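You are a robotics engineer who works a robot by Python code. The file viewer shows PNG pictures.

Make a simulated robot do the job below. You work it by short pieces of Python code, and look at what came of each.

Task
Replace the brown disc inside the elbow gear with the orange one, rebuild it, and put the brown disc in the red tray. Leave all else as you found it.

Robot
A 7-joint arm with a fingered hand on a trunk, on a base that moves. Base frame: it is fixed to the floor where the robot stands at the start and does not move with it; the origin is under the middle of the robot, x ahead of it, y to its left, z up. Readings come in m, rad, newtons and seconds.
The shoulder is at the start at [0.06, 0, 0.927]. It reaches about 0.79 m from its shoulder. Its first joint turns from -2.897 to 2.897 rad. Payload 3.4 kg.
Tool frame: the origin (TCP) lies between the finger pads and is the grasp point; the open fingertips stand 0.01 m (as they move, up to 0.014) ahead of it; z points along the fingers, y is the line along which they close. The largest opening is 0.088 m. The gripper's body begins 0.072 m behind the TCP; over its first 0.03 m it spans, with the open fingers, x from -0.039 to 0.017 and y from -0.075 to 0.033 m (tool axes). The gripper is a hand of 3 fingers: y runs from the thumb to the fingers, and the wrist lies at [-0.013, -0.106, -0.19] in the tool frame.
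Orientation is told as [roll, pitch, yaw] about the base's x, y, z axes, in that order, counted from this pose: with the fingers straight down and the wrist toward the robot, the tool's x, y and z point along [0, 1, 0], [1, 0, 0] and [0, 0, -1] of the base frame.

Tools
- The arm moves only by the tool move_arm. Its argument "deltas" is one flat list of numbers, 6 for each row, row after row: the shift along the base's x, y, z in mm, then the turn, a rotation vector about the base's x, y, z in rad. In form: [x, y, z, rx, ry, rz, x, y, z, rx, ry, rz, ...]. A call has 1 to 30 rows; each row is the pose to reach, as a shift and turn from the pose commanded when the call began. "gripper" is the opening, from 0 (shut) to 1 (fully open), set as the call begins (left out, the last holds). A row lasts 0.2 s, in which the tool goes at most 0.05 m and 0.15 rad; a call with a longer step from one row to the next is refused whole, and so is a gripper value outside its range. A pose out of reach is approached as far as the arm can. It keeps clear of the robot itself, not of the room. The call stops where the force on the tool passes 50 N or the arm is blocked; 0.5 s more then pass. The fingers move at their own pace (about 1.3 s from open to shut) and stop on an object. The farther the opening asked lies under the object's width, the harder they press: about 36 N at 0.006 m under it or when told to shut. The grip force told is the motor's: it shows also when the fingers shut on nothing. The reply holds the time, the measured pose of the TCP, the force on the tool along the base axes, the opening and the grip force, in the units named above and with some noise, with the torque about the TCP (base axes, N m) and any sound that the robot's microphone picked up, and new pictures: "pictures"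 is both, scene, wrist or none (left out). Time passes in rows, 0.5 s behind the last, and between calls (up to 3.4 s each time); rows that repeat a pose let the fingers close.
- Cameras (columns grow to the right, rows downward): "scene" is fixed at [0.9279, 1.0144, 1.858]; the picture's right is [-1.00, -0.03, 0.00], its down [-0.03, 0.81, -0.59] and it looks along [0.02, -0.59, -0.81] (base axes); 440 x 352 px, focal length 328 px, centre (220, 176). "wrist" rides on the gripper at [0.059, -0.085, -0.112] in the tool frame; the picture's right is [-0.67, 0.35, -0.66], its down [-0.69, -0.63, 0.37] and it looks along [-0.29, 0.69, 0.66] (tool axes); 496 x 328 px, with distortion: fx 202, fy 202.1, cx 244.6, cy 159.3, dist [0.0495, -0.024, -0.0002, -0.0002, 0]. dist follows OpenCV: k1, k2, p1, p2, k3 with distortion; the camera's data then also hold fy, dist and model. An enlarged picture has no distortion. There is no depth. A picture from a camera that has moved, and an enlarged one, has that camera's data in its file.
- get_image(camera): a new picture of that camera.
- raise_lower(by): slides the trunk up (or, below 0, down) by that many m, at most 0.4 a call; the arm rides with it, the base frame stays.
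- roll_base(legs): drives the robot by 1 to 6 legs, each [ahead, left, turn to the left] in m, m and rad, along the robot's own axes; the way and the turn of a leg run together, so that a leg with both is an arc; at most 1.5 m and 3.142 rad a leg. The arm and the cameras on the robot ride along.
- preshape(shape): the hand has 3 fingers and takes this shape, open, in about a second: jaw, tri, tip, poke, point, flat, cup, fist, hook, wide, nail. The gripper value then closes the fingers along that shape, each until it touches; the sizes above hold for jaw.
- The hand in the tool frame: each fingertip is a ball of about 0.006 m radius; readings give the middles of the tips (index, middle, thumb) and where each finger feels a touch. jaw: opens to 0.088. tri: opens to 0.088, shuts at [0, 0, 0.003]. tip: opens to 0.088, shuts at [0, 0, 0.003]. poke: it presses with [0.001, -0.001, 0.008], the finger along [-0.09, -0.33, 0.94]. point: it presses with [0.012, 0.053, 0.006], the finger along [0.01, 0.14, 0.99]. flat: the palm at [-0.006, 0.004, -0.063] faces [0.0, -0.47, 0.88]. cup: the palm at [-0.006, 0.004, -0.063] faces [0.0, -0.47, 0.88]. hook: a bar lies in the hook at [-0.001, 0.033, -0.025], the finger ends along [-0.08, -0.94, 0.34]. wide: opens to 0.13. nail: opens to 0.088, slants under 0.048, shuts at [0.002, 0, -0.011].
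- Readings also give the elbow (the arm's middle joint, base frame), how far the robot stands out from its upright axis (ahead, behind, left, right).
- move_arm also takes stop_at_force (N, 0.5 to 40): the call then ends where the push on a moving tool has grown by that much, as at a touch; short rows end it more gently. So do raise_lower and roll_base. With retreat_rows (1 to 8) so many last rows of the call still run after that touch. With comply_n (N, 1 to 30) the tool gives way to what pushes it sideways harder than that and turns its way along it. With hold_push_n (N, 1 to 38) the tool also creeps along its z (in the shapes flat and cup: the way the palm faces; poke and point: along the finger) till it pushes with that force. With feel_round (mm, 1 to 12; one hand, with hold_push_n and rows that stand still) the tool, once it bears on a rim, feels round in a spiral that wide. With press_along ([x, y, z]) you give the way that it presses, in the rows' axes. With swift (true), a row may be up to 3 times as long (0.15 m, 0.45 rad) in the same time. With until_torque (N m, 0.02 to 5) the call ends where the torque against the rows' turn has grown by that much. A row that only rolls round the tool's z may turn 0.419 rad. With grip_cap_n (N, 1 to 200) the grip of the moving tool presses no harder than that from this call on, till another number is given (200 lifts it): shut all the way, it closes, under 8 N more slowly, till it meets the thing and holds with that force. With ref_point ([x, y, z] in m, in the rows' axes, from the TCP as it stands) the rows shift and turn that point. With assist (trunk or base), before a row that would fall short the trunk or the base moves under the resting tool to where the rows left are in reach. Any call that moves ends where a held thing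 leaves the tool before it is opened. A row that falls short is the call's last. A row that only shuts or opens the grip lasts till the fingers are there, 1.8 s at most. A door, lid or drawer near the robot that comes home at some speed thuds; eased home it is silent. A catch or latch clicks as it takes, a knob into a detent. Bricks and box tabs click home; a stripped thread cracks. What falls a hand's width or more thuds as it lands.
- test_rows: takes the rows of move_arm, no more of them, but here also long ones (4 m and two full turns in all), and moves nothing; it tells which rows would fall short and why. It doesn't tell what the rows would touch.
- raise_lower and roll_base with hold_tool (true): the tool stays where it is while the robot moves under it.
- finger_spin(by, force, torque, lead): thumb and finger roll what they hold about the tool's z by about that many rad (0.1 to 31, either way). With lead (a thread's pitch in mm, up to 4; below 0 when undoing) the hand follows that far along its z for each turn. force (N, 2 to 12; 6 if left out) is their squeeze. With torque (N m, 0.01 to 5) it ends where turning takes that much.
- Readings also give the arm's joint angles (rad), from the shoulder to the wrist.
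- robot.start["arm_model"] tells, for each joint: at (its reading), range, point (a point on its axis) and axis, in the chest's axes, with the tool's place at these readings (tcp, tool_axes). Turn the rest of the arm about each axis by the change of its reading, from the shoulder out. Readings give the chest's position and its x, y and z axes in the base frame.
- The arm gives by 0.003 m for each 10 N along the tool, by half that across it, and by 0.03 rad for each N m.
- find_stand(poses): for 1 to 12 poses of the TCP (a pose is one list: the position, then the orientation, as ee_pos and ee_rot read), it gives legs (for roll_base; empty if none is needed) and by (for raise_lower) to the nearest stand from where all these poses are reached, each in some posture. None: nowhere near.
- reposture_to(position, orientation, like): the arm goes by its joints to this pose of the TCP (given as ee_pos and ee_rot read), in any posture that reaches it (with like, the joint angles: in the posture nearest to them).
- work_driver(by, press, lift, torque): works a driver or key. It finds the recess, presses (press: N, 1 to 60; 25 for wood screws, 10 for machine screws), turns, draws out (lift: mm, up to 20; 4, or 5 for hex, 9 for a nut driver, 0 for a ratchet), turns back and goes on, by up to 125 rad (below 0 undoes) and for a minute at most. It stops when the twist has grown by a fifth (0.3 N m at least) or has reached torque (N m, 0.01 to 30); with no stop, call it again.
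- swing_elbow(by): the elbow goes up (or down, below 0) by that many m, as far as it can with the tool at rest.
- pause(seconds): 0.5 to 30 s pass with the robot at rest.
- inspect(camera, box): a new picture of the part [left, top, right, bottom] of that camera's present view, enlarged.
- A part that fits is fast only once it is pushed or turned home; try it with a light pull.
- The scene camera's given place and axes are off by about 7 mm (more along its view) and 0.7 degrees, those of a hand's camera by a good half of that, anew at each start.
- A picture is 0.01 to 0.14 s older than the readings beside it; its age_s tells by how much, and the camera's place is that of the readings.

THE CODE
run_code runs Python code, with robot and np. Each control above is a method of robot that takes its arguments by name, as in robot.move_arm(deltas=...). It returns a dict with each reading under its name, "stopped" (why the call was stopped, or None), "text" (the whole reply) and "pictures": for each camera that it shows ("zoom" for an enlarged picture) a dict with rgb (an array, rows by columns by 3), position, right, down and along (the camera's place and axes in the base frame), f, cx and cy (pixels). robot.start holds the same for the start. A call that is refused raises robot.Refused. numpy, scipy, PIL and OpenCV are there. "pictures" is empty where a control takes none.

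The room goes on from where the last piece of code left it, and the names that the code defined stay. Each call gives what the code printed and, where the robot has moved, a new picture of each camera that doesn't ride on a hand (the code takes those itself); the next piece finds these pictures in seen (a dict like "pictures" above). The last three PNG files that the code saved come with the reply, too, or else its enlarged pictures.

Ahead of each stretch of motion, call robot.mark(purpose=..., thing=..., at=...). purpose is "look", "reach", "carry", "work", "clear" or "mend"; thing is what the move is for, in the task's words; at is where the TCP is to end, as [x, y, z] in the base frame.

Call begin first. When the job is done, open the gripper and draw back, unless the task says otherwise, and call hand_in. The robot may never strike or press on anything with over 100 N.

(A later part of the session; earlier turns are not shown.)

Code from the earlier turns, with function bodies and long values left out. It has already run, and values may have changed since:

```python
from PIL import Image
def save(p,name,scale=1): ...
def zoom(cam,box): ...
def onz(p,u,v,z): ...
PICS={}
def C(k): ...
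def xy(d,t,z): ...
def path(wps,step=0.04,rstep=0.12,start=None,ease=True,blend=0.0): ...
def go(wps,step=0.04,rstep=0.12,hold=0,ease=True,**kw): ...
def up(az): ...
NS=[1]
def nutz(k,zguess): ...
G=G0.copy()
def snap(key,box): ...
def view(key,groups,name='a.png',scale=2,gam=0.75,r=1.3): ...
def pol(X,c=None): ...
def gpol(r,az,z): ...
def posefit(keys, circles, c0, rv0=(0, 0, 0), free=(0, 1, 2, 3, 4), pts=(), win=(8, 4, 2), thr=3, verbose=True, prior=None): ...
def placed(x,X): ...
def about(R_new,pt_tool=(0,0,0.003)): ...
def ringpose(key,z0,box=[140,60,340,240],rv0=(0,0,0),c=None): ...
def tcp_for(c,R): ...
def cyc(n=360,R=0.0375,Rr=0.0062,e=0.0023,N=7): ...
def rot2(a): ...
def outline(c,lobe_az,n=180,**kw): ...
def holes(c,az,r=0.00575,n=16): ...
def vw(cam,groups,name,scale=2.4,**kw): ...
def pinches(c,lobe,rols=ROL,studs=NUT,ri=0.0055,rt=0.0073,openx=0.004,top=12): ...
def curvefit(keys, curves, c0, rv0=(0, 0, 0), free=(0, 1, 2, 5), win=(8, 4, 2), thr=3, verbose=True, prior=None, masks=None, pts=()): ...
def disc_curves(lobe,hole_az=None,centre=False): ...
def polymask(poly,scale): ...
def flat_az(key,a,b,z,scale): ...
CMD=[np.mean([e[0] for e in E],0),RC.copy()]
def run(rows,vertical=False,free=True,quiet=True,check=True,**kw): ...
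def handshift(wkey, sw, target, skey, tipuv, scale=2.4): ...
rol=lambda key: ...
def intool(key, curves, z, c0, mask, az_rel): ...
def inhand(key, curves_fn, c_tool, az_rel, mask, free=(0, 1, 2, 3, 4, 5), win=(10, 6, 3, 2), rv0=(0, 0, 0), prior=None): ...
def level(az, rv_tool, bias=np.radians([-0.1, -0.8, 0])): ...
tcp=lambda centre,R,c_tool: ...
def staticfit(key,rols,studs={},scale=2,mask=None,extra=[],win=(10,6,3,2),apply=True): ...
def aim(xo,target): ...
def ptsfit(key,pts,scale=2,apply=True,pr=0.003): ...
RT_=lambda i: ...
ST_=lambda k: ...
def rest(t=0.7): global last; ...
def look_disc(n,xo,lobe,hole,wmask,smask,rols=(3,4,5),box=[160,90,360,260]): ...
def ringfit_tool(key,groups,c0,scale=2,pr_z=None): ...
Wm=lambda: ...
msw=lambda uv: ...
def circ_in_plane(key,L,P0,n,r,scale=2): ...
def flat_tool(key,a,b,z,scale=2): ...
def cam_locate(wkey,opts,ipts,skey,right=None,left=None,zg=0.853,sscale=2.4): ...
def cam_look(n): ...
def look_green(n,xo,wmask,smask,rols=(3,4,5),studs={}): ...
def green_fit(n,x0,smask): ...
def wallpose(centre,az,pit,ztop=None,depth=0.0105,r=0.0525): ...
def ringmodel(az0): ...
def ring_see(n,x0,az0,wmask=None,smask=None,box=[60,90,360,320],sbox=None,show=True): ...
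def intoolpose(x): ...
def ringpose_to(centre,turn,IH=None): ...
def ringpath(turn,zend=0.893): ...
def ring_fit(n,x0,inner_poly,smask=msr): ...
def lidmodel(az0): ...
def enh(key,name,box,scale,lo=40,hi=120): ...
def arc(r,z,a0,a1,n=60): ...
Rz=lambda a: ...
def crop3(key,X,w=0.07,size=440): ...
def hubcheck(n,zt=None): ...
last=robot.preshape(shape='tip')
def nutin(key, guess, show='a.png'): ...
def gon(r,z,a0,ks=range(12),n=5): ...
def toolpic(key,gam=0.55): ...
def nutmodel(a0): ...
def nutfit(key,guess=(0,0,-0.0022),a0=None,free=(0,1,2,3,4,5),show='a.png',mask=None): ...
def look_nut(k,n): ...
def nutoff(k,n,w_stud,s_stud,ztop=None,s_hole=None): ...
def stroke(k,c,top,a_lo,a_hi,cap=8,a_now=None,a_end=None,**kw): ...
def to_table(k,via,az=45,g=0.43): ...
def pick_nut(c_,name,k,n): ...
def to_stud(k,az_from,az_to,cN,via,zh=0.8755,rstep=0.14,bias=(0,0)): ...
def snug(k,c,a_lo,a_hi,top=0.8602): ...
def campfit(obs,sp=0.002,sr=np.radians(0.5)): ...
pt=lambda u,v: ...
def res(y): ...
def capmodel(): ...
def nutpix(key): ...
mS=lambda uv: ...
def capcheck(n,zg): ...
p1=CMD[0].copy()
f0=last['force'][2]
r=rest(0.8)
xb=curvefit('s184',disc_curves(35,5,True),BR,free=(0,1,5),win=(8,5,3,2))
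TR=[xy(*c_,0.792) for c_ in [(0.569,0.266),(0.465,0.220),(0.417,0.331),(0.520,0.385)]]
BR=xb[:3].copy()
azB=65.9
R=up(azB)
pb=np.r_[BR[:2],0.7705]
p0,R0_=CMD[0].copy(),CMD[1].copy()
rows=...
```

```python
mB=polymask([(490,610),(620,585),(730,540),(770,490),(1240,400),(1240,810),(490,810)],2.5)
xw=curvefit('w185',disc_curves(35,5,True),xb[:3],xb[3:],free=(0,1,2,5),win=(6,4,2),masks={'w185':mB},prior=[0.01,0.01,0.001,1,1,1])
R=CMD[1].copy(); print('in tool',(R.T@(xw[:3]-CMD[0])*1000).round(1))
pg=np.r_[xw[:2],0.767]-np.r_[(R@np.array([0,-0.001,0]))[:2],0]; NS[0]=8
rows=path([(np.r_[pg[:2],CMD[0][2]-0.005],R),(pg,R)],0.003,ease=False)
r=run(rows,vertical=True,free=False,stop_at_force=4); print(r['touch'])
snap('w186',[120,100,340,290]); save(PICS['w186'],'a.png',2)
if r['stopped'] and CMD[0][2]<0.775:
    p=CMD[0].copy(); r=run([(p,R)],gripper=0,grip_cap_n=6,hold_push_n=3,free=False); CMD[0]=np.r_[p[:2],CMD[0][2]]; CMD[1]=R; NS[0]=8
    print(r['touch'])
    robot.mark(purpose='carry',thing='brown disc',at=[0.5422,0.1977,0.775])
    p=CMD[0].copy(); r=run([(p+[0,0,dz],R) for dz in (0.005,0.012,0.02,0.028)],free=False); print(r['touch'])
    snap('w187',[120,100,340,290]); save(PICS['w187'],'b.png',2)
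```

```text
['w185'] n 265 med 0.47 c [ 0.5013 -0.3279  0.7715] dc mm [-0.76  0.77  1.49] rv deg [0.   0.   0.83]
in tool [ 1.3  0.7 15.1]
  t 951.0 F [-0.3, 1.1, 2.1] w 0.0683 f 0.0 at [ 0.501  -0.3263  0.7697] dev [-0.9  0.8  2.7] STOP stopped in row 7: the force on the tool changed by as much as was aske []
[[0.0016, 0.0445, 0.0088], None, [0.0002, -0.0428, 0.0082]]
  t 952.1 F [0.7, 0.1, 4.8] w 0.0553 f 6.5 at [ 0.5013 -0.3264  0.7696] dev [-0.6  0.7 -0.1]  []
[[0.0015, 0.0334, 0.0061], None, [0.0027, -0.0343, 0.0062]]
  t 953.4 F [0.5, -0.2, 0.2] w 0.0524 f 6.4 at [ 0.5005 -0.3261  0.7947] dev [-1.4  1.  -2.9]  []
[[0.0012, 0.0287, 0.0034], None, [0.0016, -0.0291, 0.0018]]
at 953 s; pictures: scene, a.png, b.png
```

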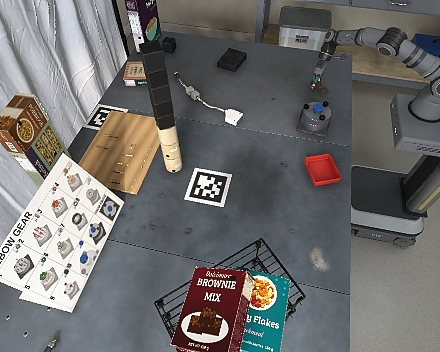

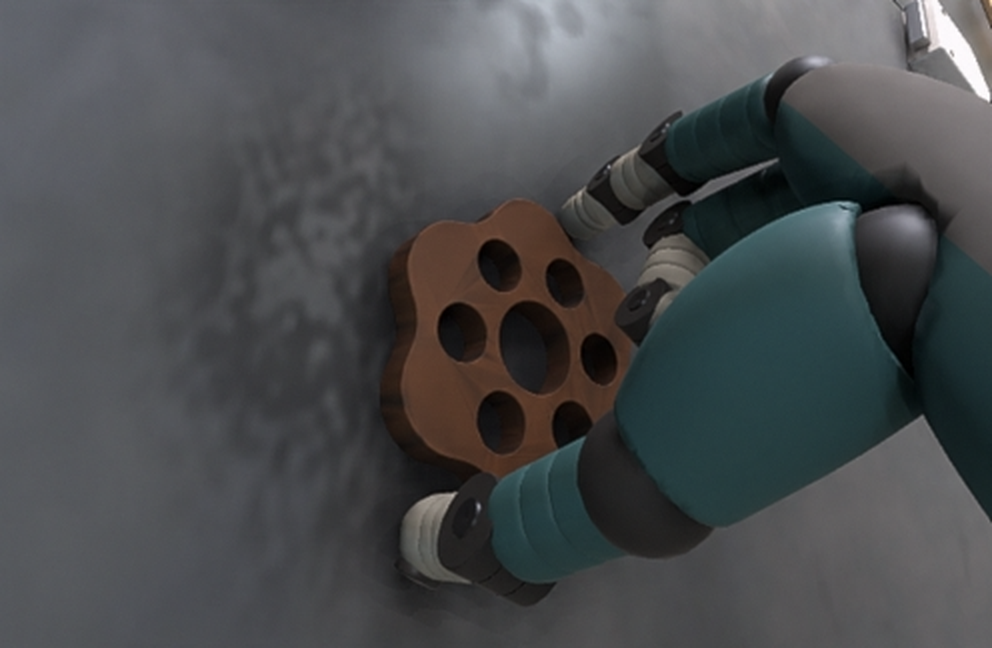

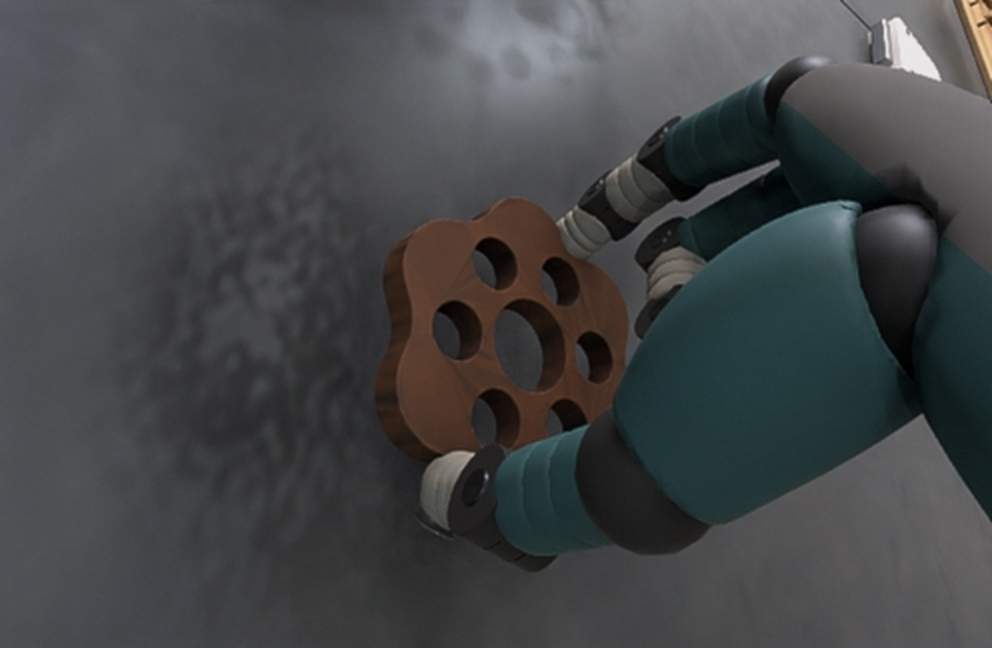

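```python
Tc=np.mean([onz(C('s184t'),u/2,v/2,0.792) for u,v in [(195,175),(535,122),(707,462),(350,530)]],0); print(Tc)
R=up(71); pt_=np.r_[Tc[:2],0.775]
p0=CMD[0].copy()
rows=path([(np.array([0.503,-0.30,0.84]),CMD[1]),(np.array([0.508,-0.21,0.897]),up(67)),(np.array([0.518,-0.08,0.908]),up(68)),(np.array([0.53,0.06,0.897]),up(70)),(np.r_[Tc[:2]+[-0.002,-0.03],0.85],R),(np.r_[Tc[:2],0.822],R)],0.036)+[(np.r_[Tc[:2],z],R) for z in (0.814,0.81,0.81)]
print(len(rows)); run(rows); print(last['touch'])
snap('w188',[60,40,400,328]); save(PICS['w188'],'a.png',2)
PICS['s188']=zoom('scene',[295,145,350,195]); save(PICS['s188'],'b.png',2)
```

```text
[0.5426 0.1963 0.792 ]
21
  t 957.8 F [0.1, -0.1, 0.1] w 0.0524 f 5.9 at [0.5436 0.1974 0.8081] dev [ 1.   1.1 -1.9]  []
[[0.0008, 0.0292, 0.0027], None, [0.0012, -0.0286, 0.0024]]
at 958 s; pictures: scene, a.png, b.png
```

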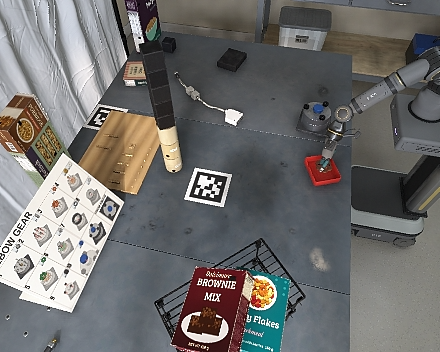

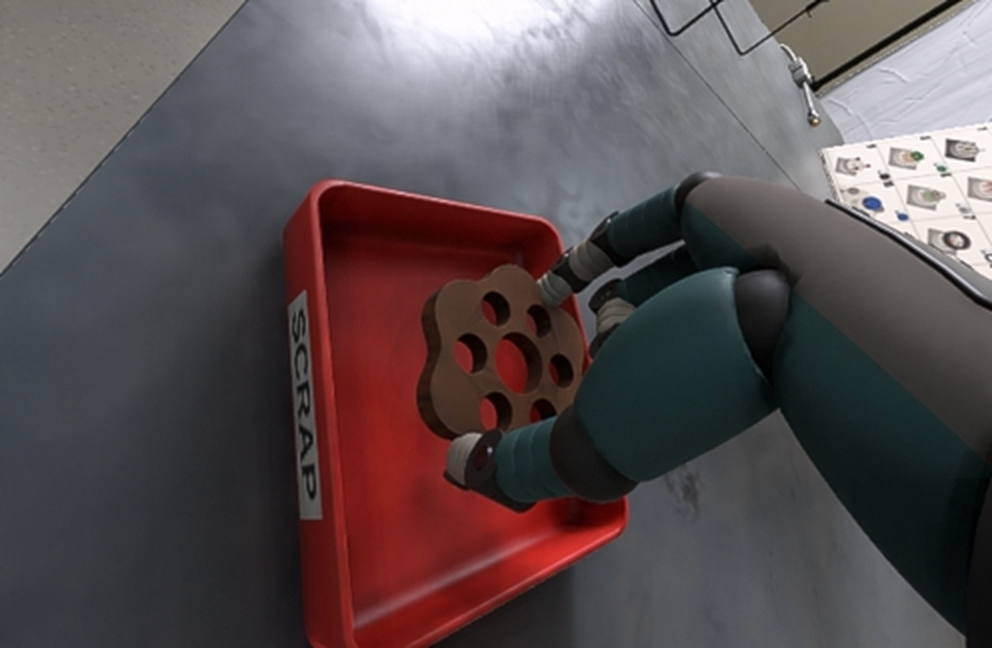

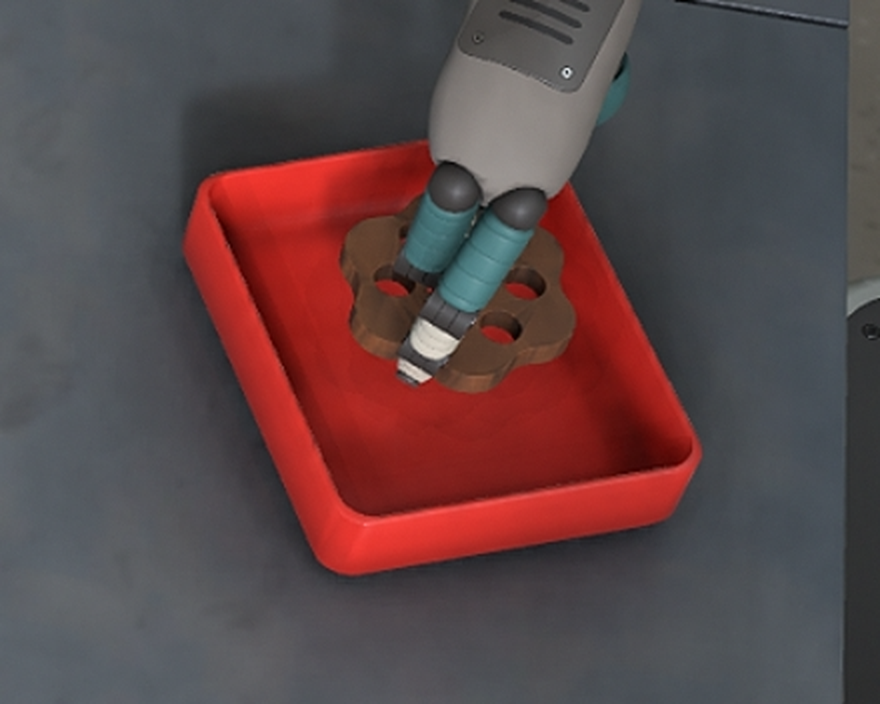

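```python
R=CMD[1].copy(); pxy=CMD[0][:2].copy(); NS[0]=8
rows=[(np.r_[pxy,z],R) for z in np.r_[np.arange(CMD[0][2]-0.005,0.781,-0.005),np.arange(0.779,0.7655,-0.002)]]
r=run(rows,vertical=True,free=False,stop_at_force=2.5); print(r['touch'])
snap('w189',[60,40,400,328]); save(PICS['w189'],'a.png',2)
PICS['s189']=zoom('scene',[295,145,350,195]); save(PICS['s189'],'b.png',2)
```

```text
t 960.4 F [-0.3, -0.2, 0.3] w 0.0529 f 5.5 at [0.5432 0.1969 0.7743] dev [0.3 0.3 7.3] STOP stopped in row 10: the force on the tool changed by as much as was ask []
[[0.0008, 0.0281, 0.0037], None, [-0.0014, -0.0298, 0.0023]]
at 960 s; pictures: scene, a.png, b.png
```

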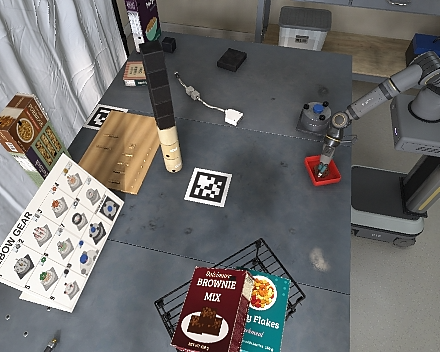

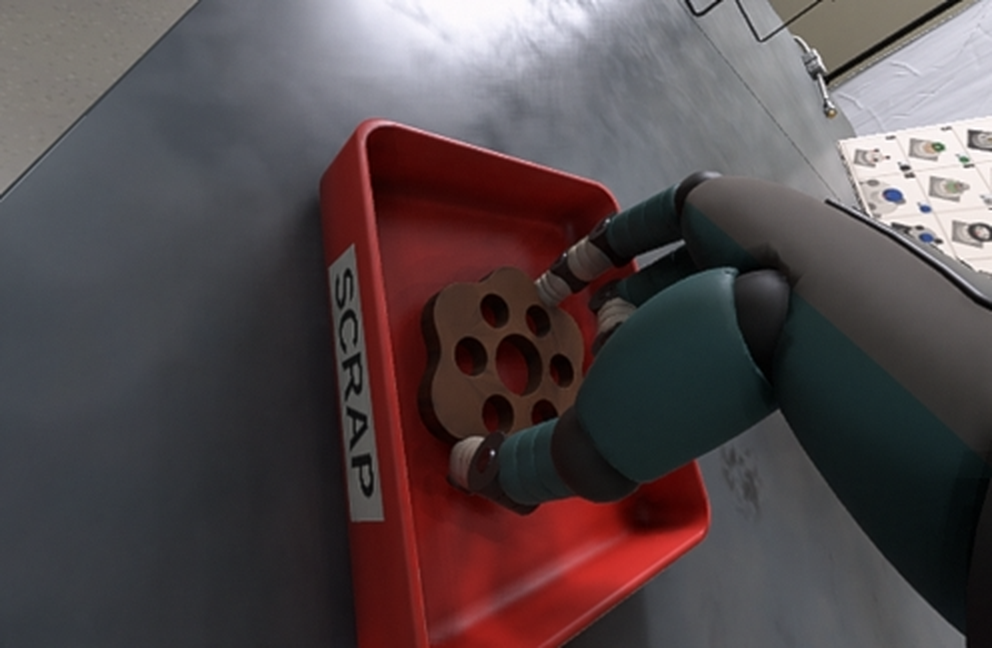

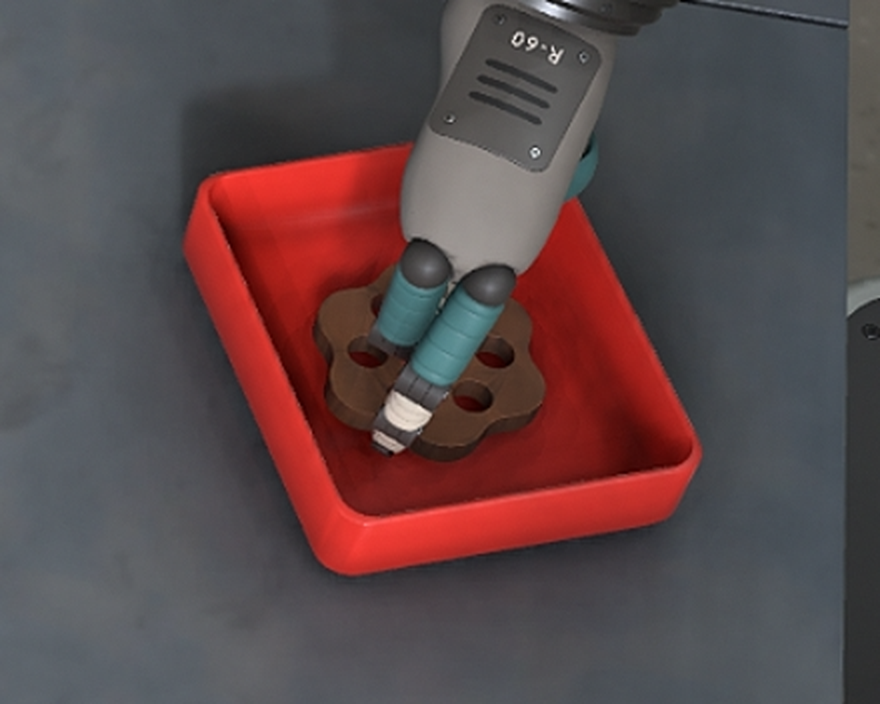

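```python
robot.mark(purpose='clear',thing='brown disc',at=[0.46,0.17,0.96])
p0,R=CMD[0].copy(),CMD[1].copy()
run([(p0+[0,0,0.0005],R),(p0+[0,0,0.001],R),(p0+[0,0,0.005],R),(p0+[0,0,0.018],R),(p0+[0,0,0.04],R)],gripper=0.77,free=False)
go([(p0+[-0.01,-0.003,0.10],R),(np.array([0.46,0.17,0.96]),up(60))],0.04,gripper=1.0)
r=robot.get_image(camera='scene'); PICS['s_end']=r['pictures']['scene']
a=np.asarray(robot.start['pictures']['scene']['rgb']); b=np.asarray(PICS['s_end']['rgb'])
Image.fromarray(np.hstack([a,b])).resize((1760,704),Image.LANCZOS).save('a.png')
PICS['s190']=zoom('scene',[290,85,345,135]); PICS['s190t']=zoom('scene',[295,145,350,195])
Image.fromarray(np.hstack([crop3('s_gear',np.r_[G[:2],0.82],w=0.1,size=560),crop3('s190',np.r_[G[:2],0.82],w=0.1,size=560)])).save('b.png')
snap('w190',[0,0,496,328]); save(PICS['w190'],'c.png',2)
for k in 'ABC': print(k,nutz(k,0.860))
curvefit('s190',[arc(0.0217,0,50,170,30),arc(0.0217,0,235,335,25)],np.r_[G[:2],0.8653],free=(0,2,3,4),win=(4,3,2),prior=[0.01,0.01,0.01,0.05,0.05,1])
print(last['text'])
```

```text
t 962.9 F [0.0, -0.6, -0.4] w 0.067 f 0.0 at [0.5427 0.199  0.814 ] dev [-0.1  2.4 -0.3]  []
  t 964.7 F [-0.4, -0.3, 0.7] w 0.0881 f 0.0 at [0.4601 0.1704 0.9606] dev [0.1 0.4 0.6]  []
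A (np.float64(0.8603217940435893), np.float64(0.0003203295805051504), np.float32(143.4146))
B (np.float64(0.8601791187632161), np.float64(0.00026638785135393124), np.float32(129.45087))
C (np.float64(0.86013190252623), np.float64(0.00022290654907878728), np.float32(123.380325))
['s190'] n 59 med 0.24 c [ 0.5381 -0.0787  0.8655] dc mm [-0.6  0.   0.2] rv deg [-0.2  -1.15  0.  ]
time: 964.7
ee_pos: [0.4592, 0.1702, 0.9596]
ee_rot: [0.003, 0.002, 0.849]
force: [-0.4, -0.3, 0.7]
torque: [0.01, 0.03, 0.02]
grip_width: 0.0881
finger_force: 0.0
shape: tip
fingertips: [[-0.0004, 0.0486, 0.0021], [-0.0067, -0.0031, -0.0403], [0.0002, -0.0505, 0.0011]]
joint angles: [-1.265, 0.157, -0.688, 1.991, -2.405, -0.539, 2.169]
elbow: [0.1315, -0.0147, 1.28]
joints allow a turn about the tool's z of: [0.349, -2.269]
trunk travel left (down, up): [-0.501, 0.089]
robot x, y, heading: [0.0247, -0.0588, -0.19]
stands out: [0.421, 0.261, 0.353, 0.266]
chest position: [0.0223, -0.0513, 1.0271]
chest axes: [[0.9822, -0.1877, 0.0004], [0.1877, 0.9822, -0.001], [-0.0003, 0.001, 1.0]]
stops so far: 1, the hardest at 76 N
at 965 s; pictures: scene, a.png, b.png, c.png
```

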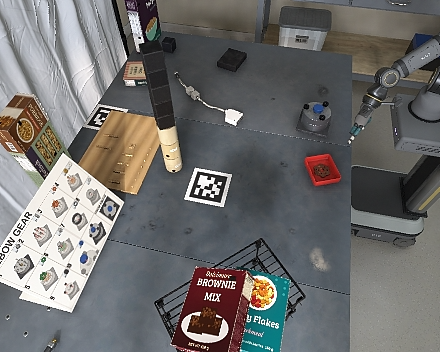

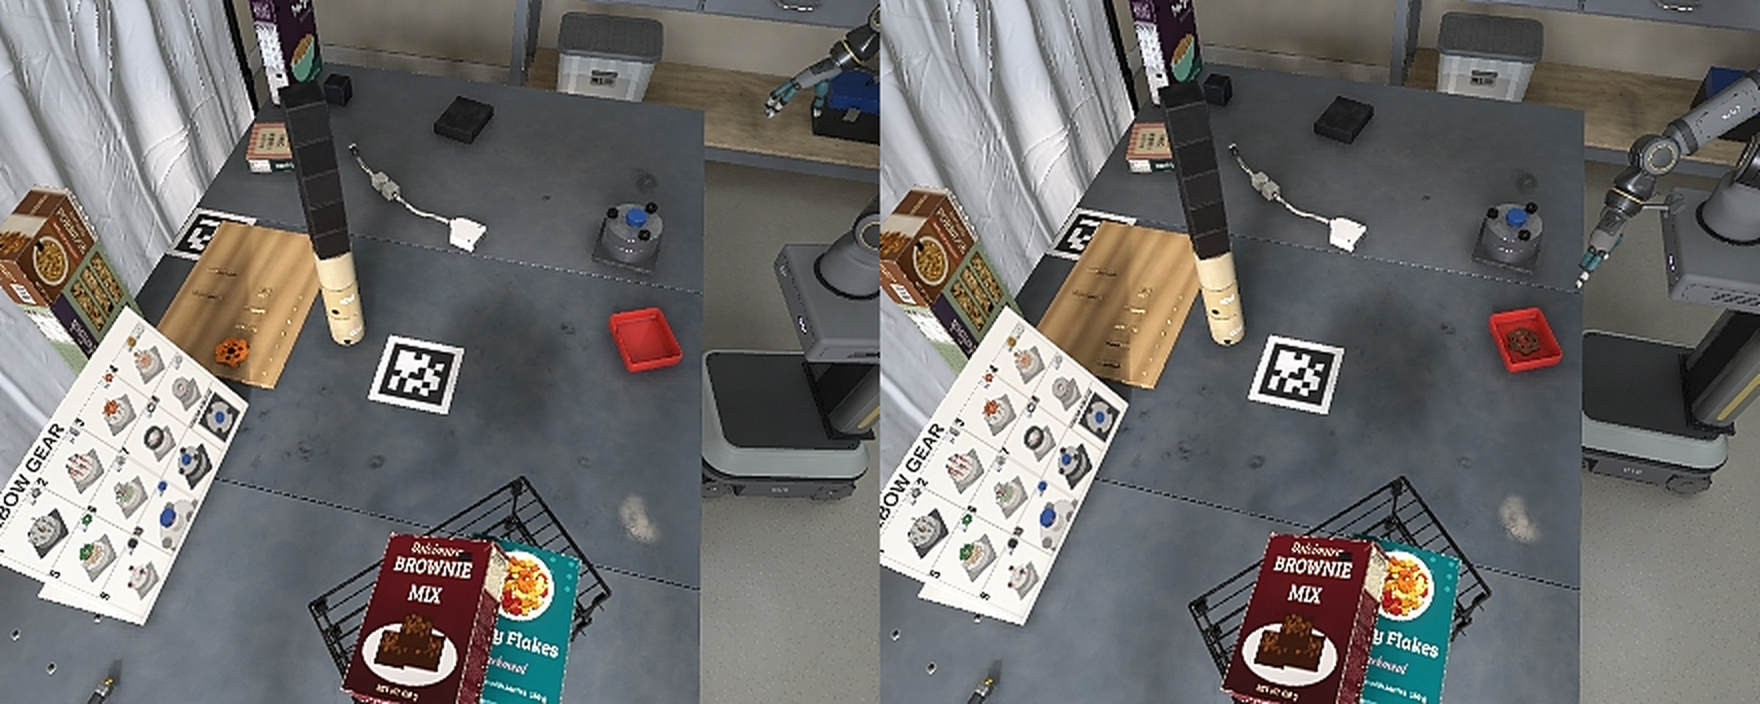

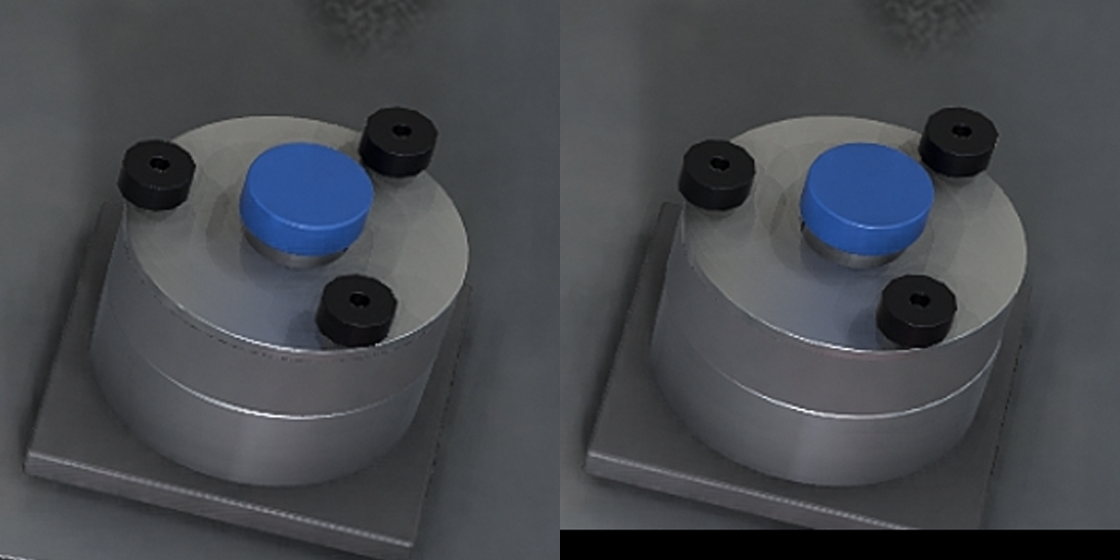

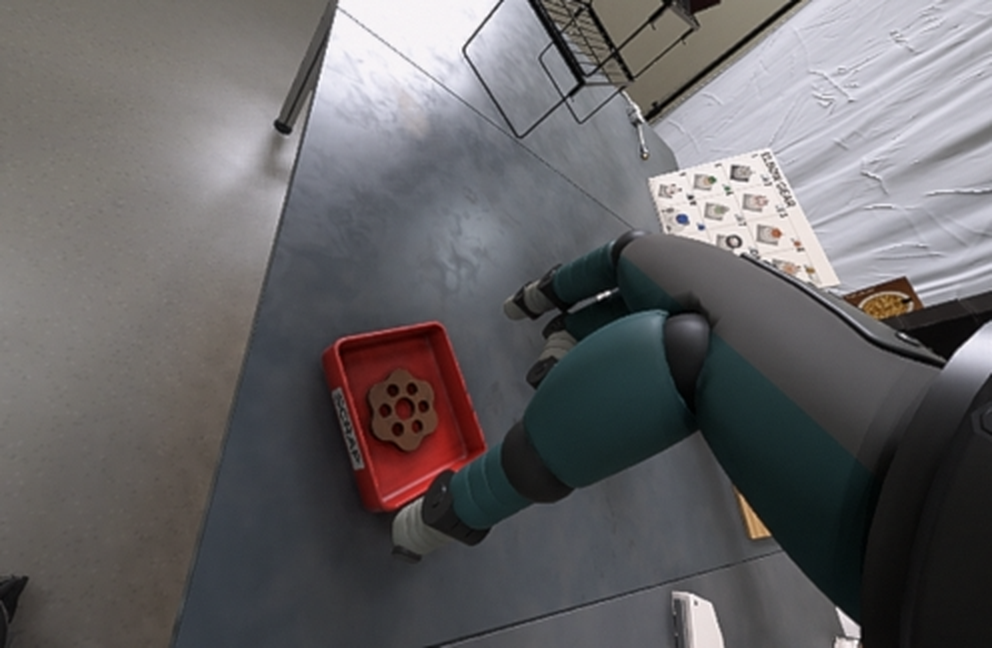

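Request:
hand_in()

```text
Handed in.
```

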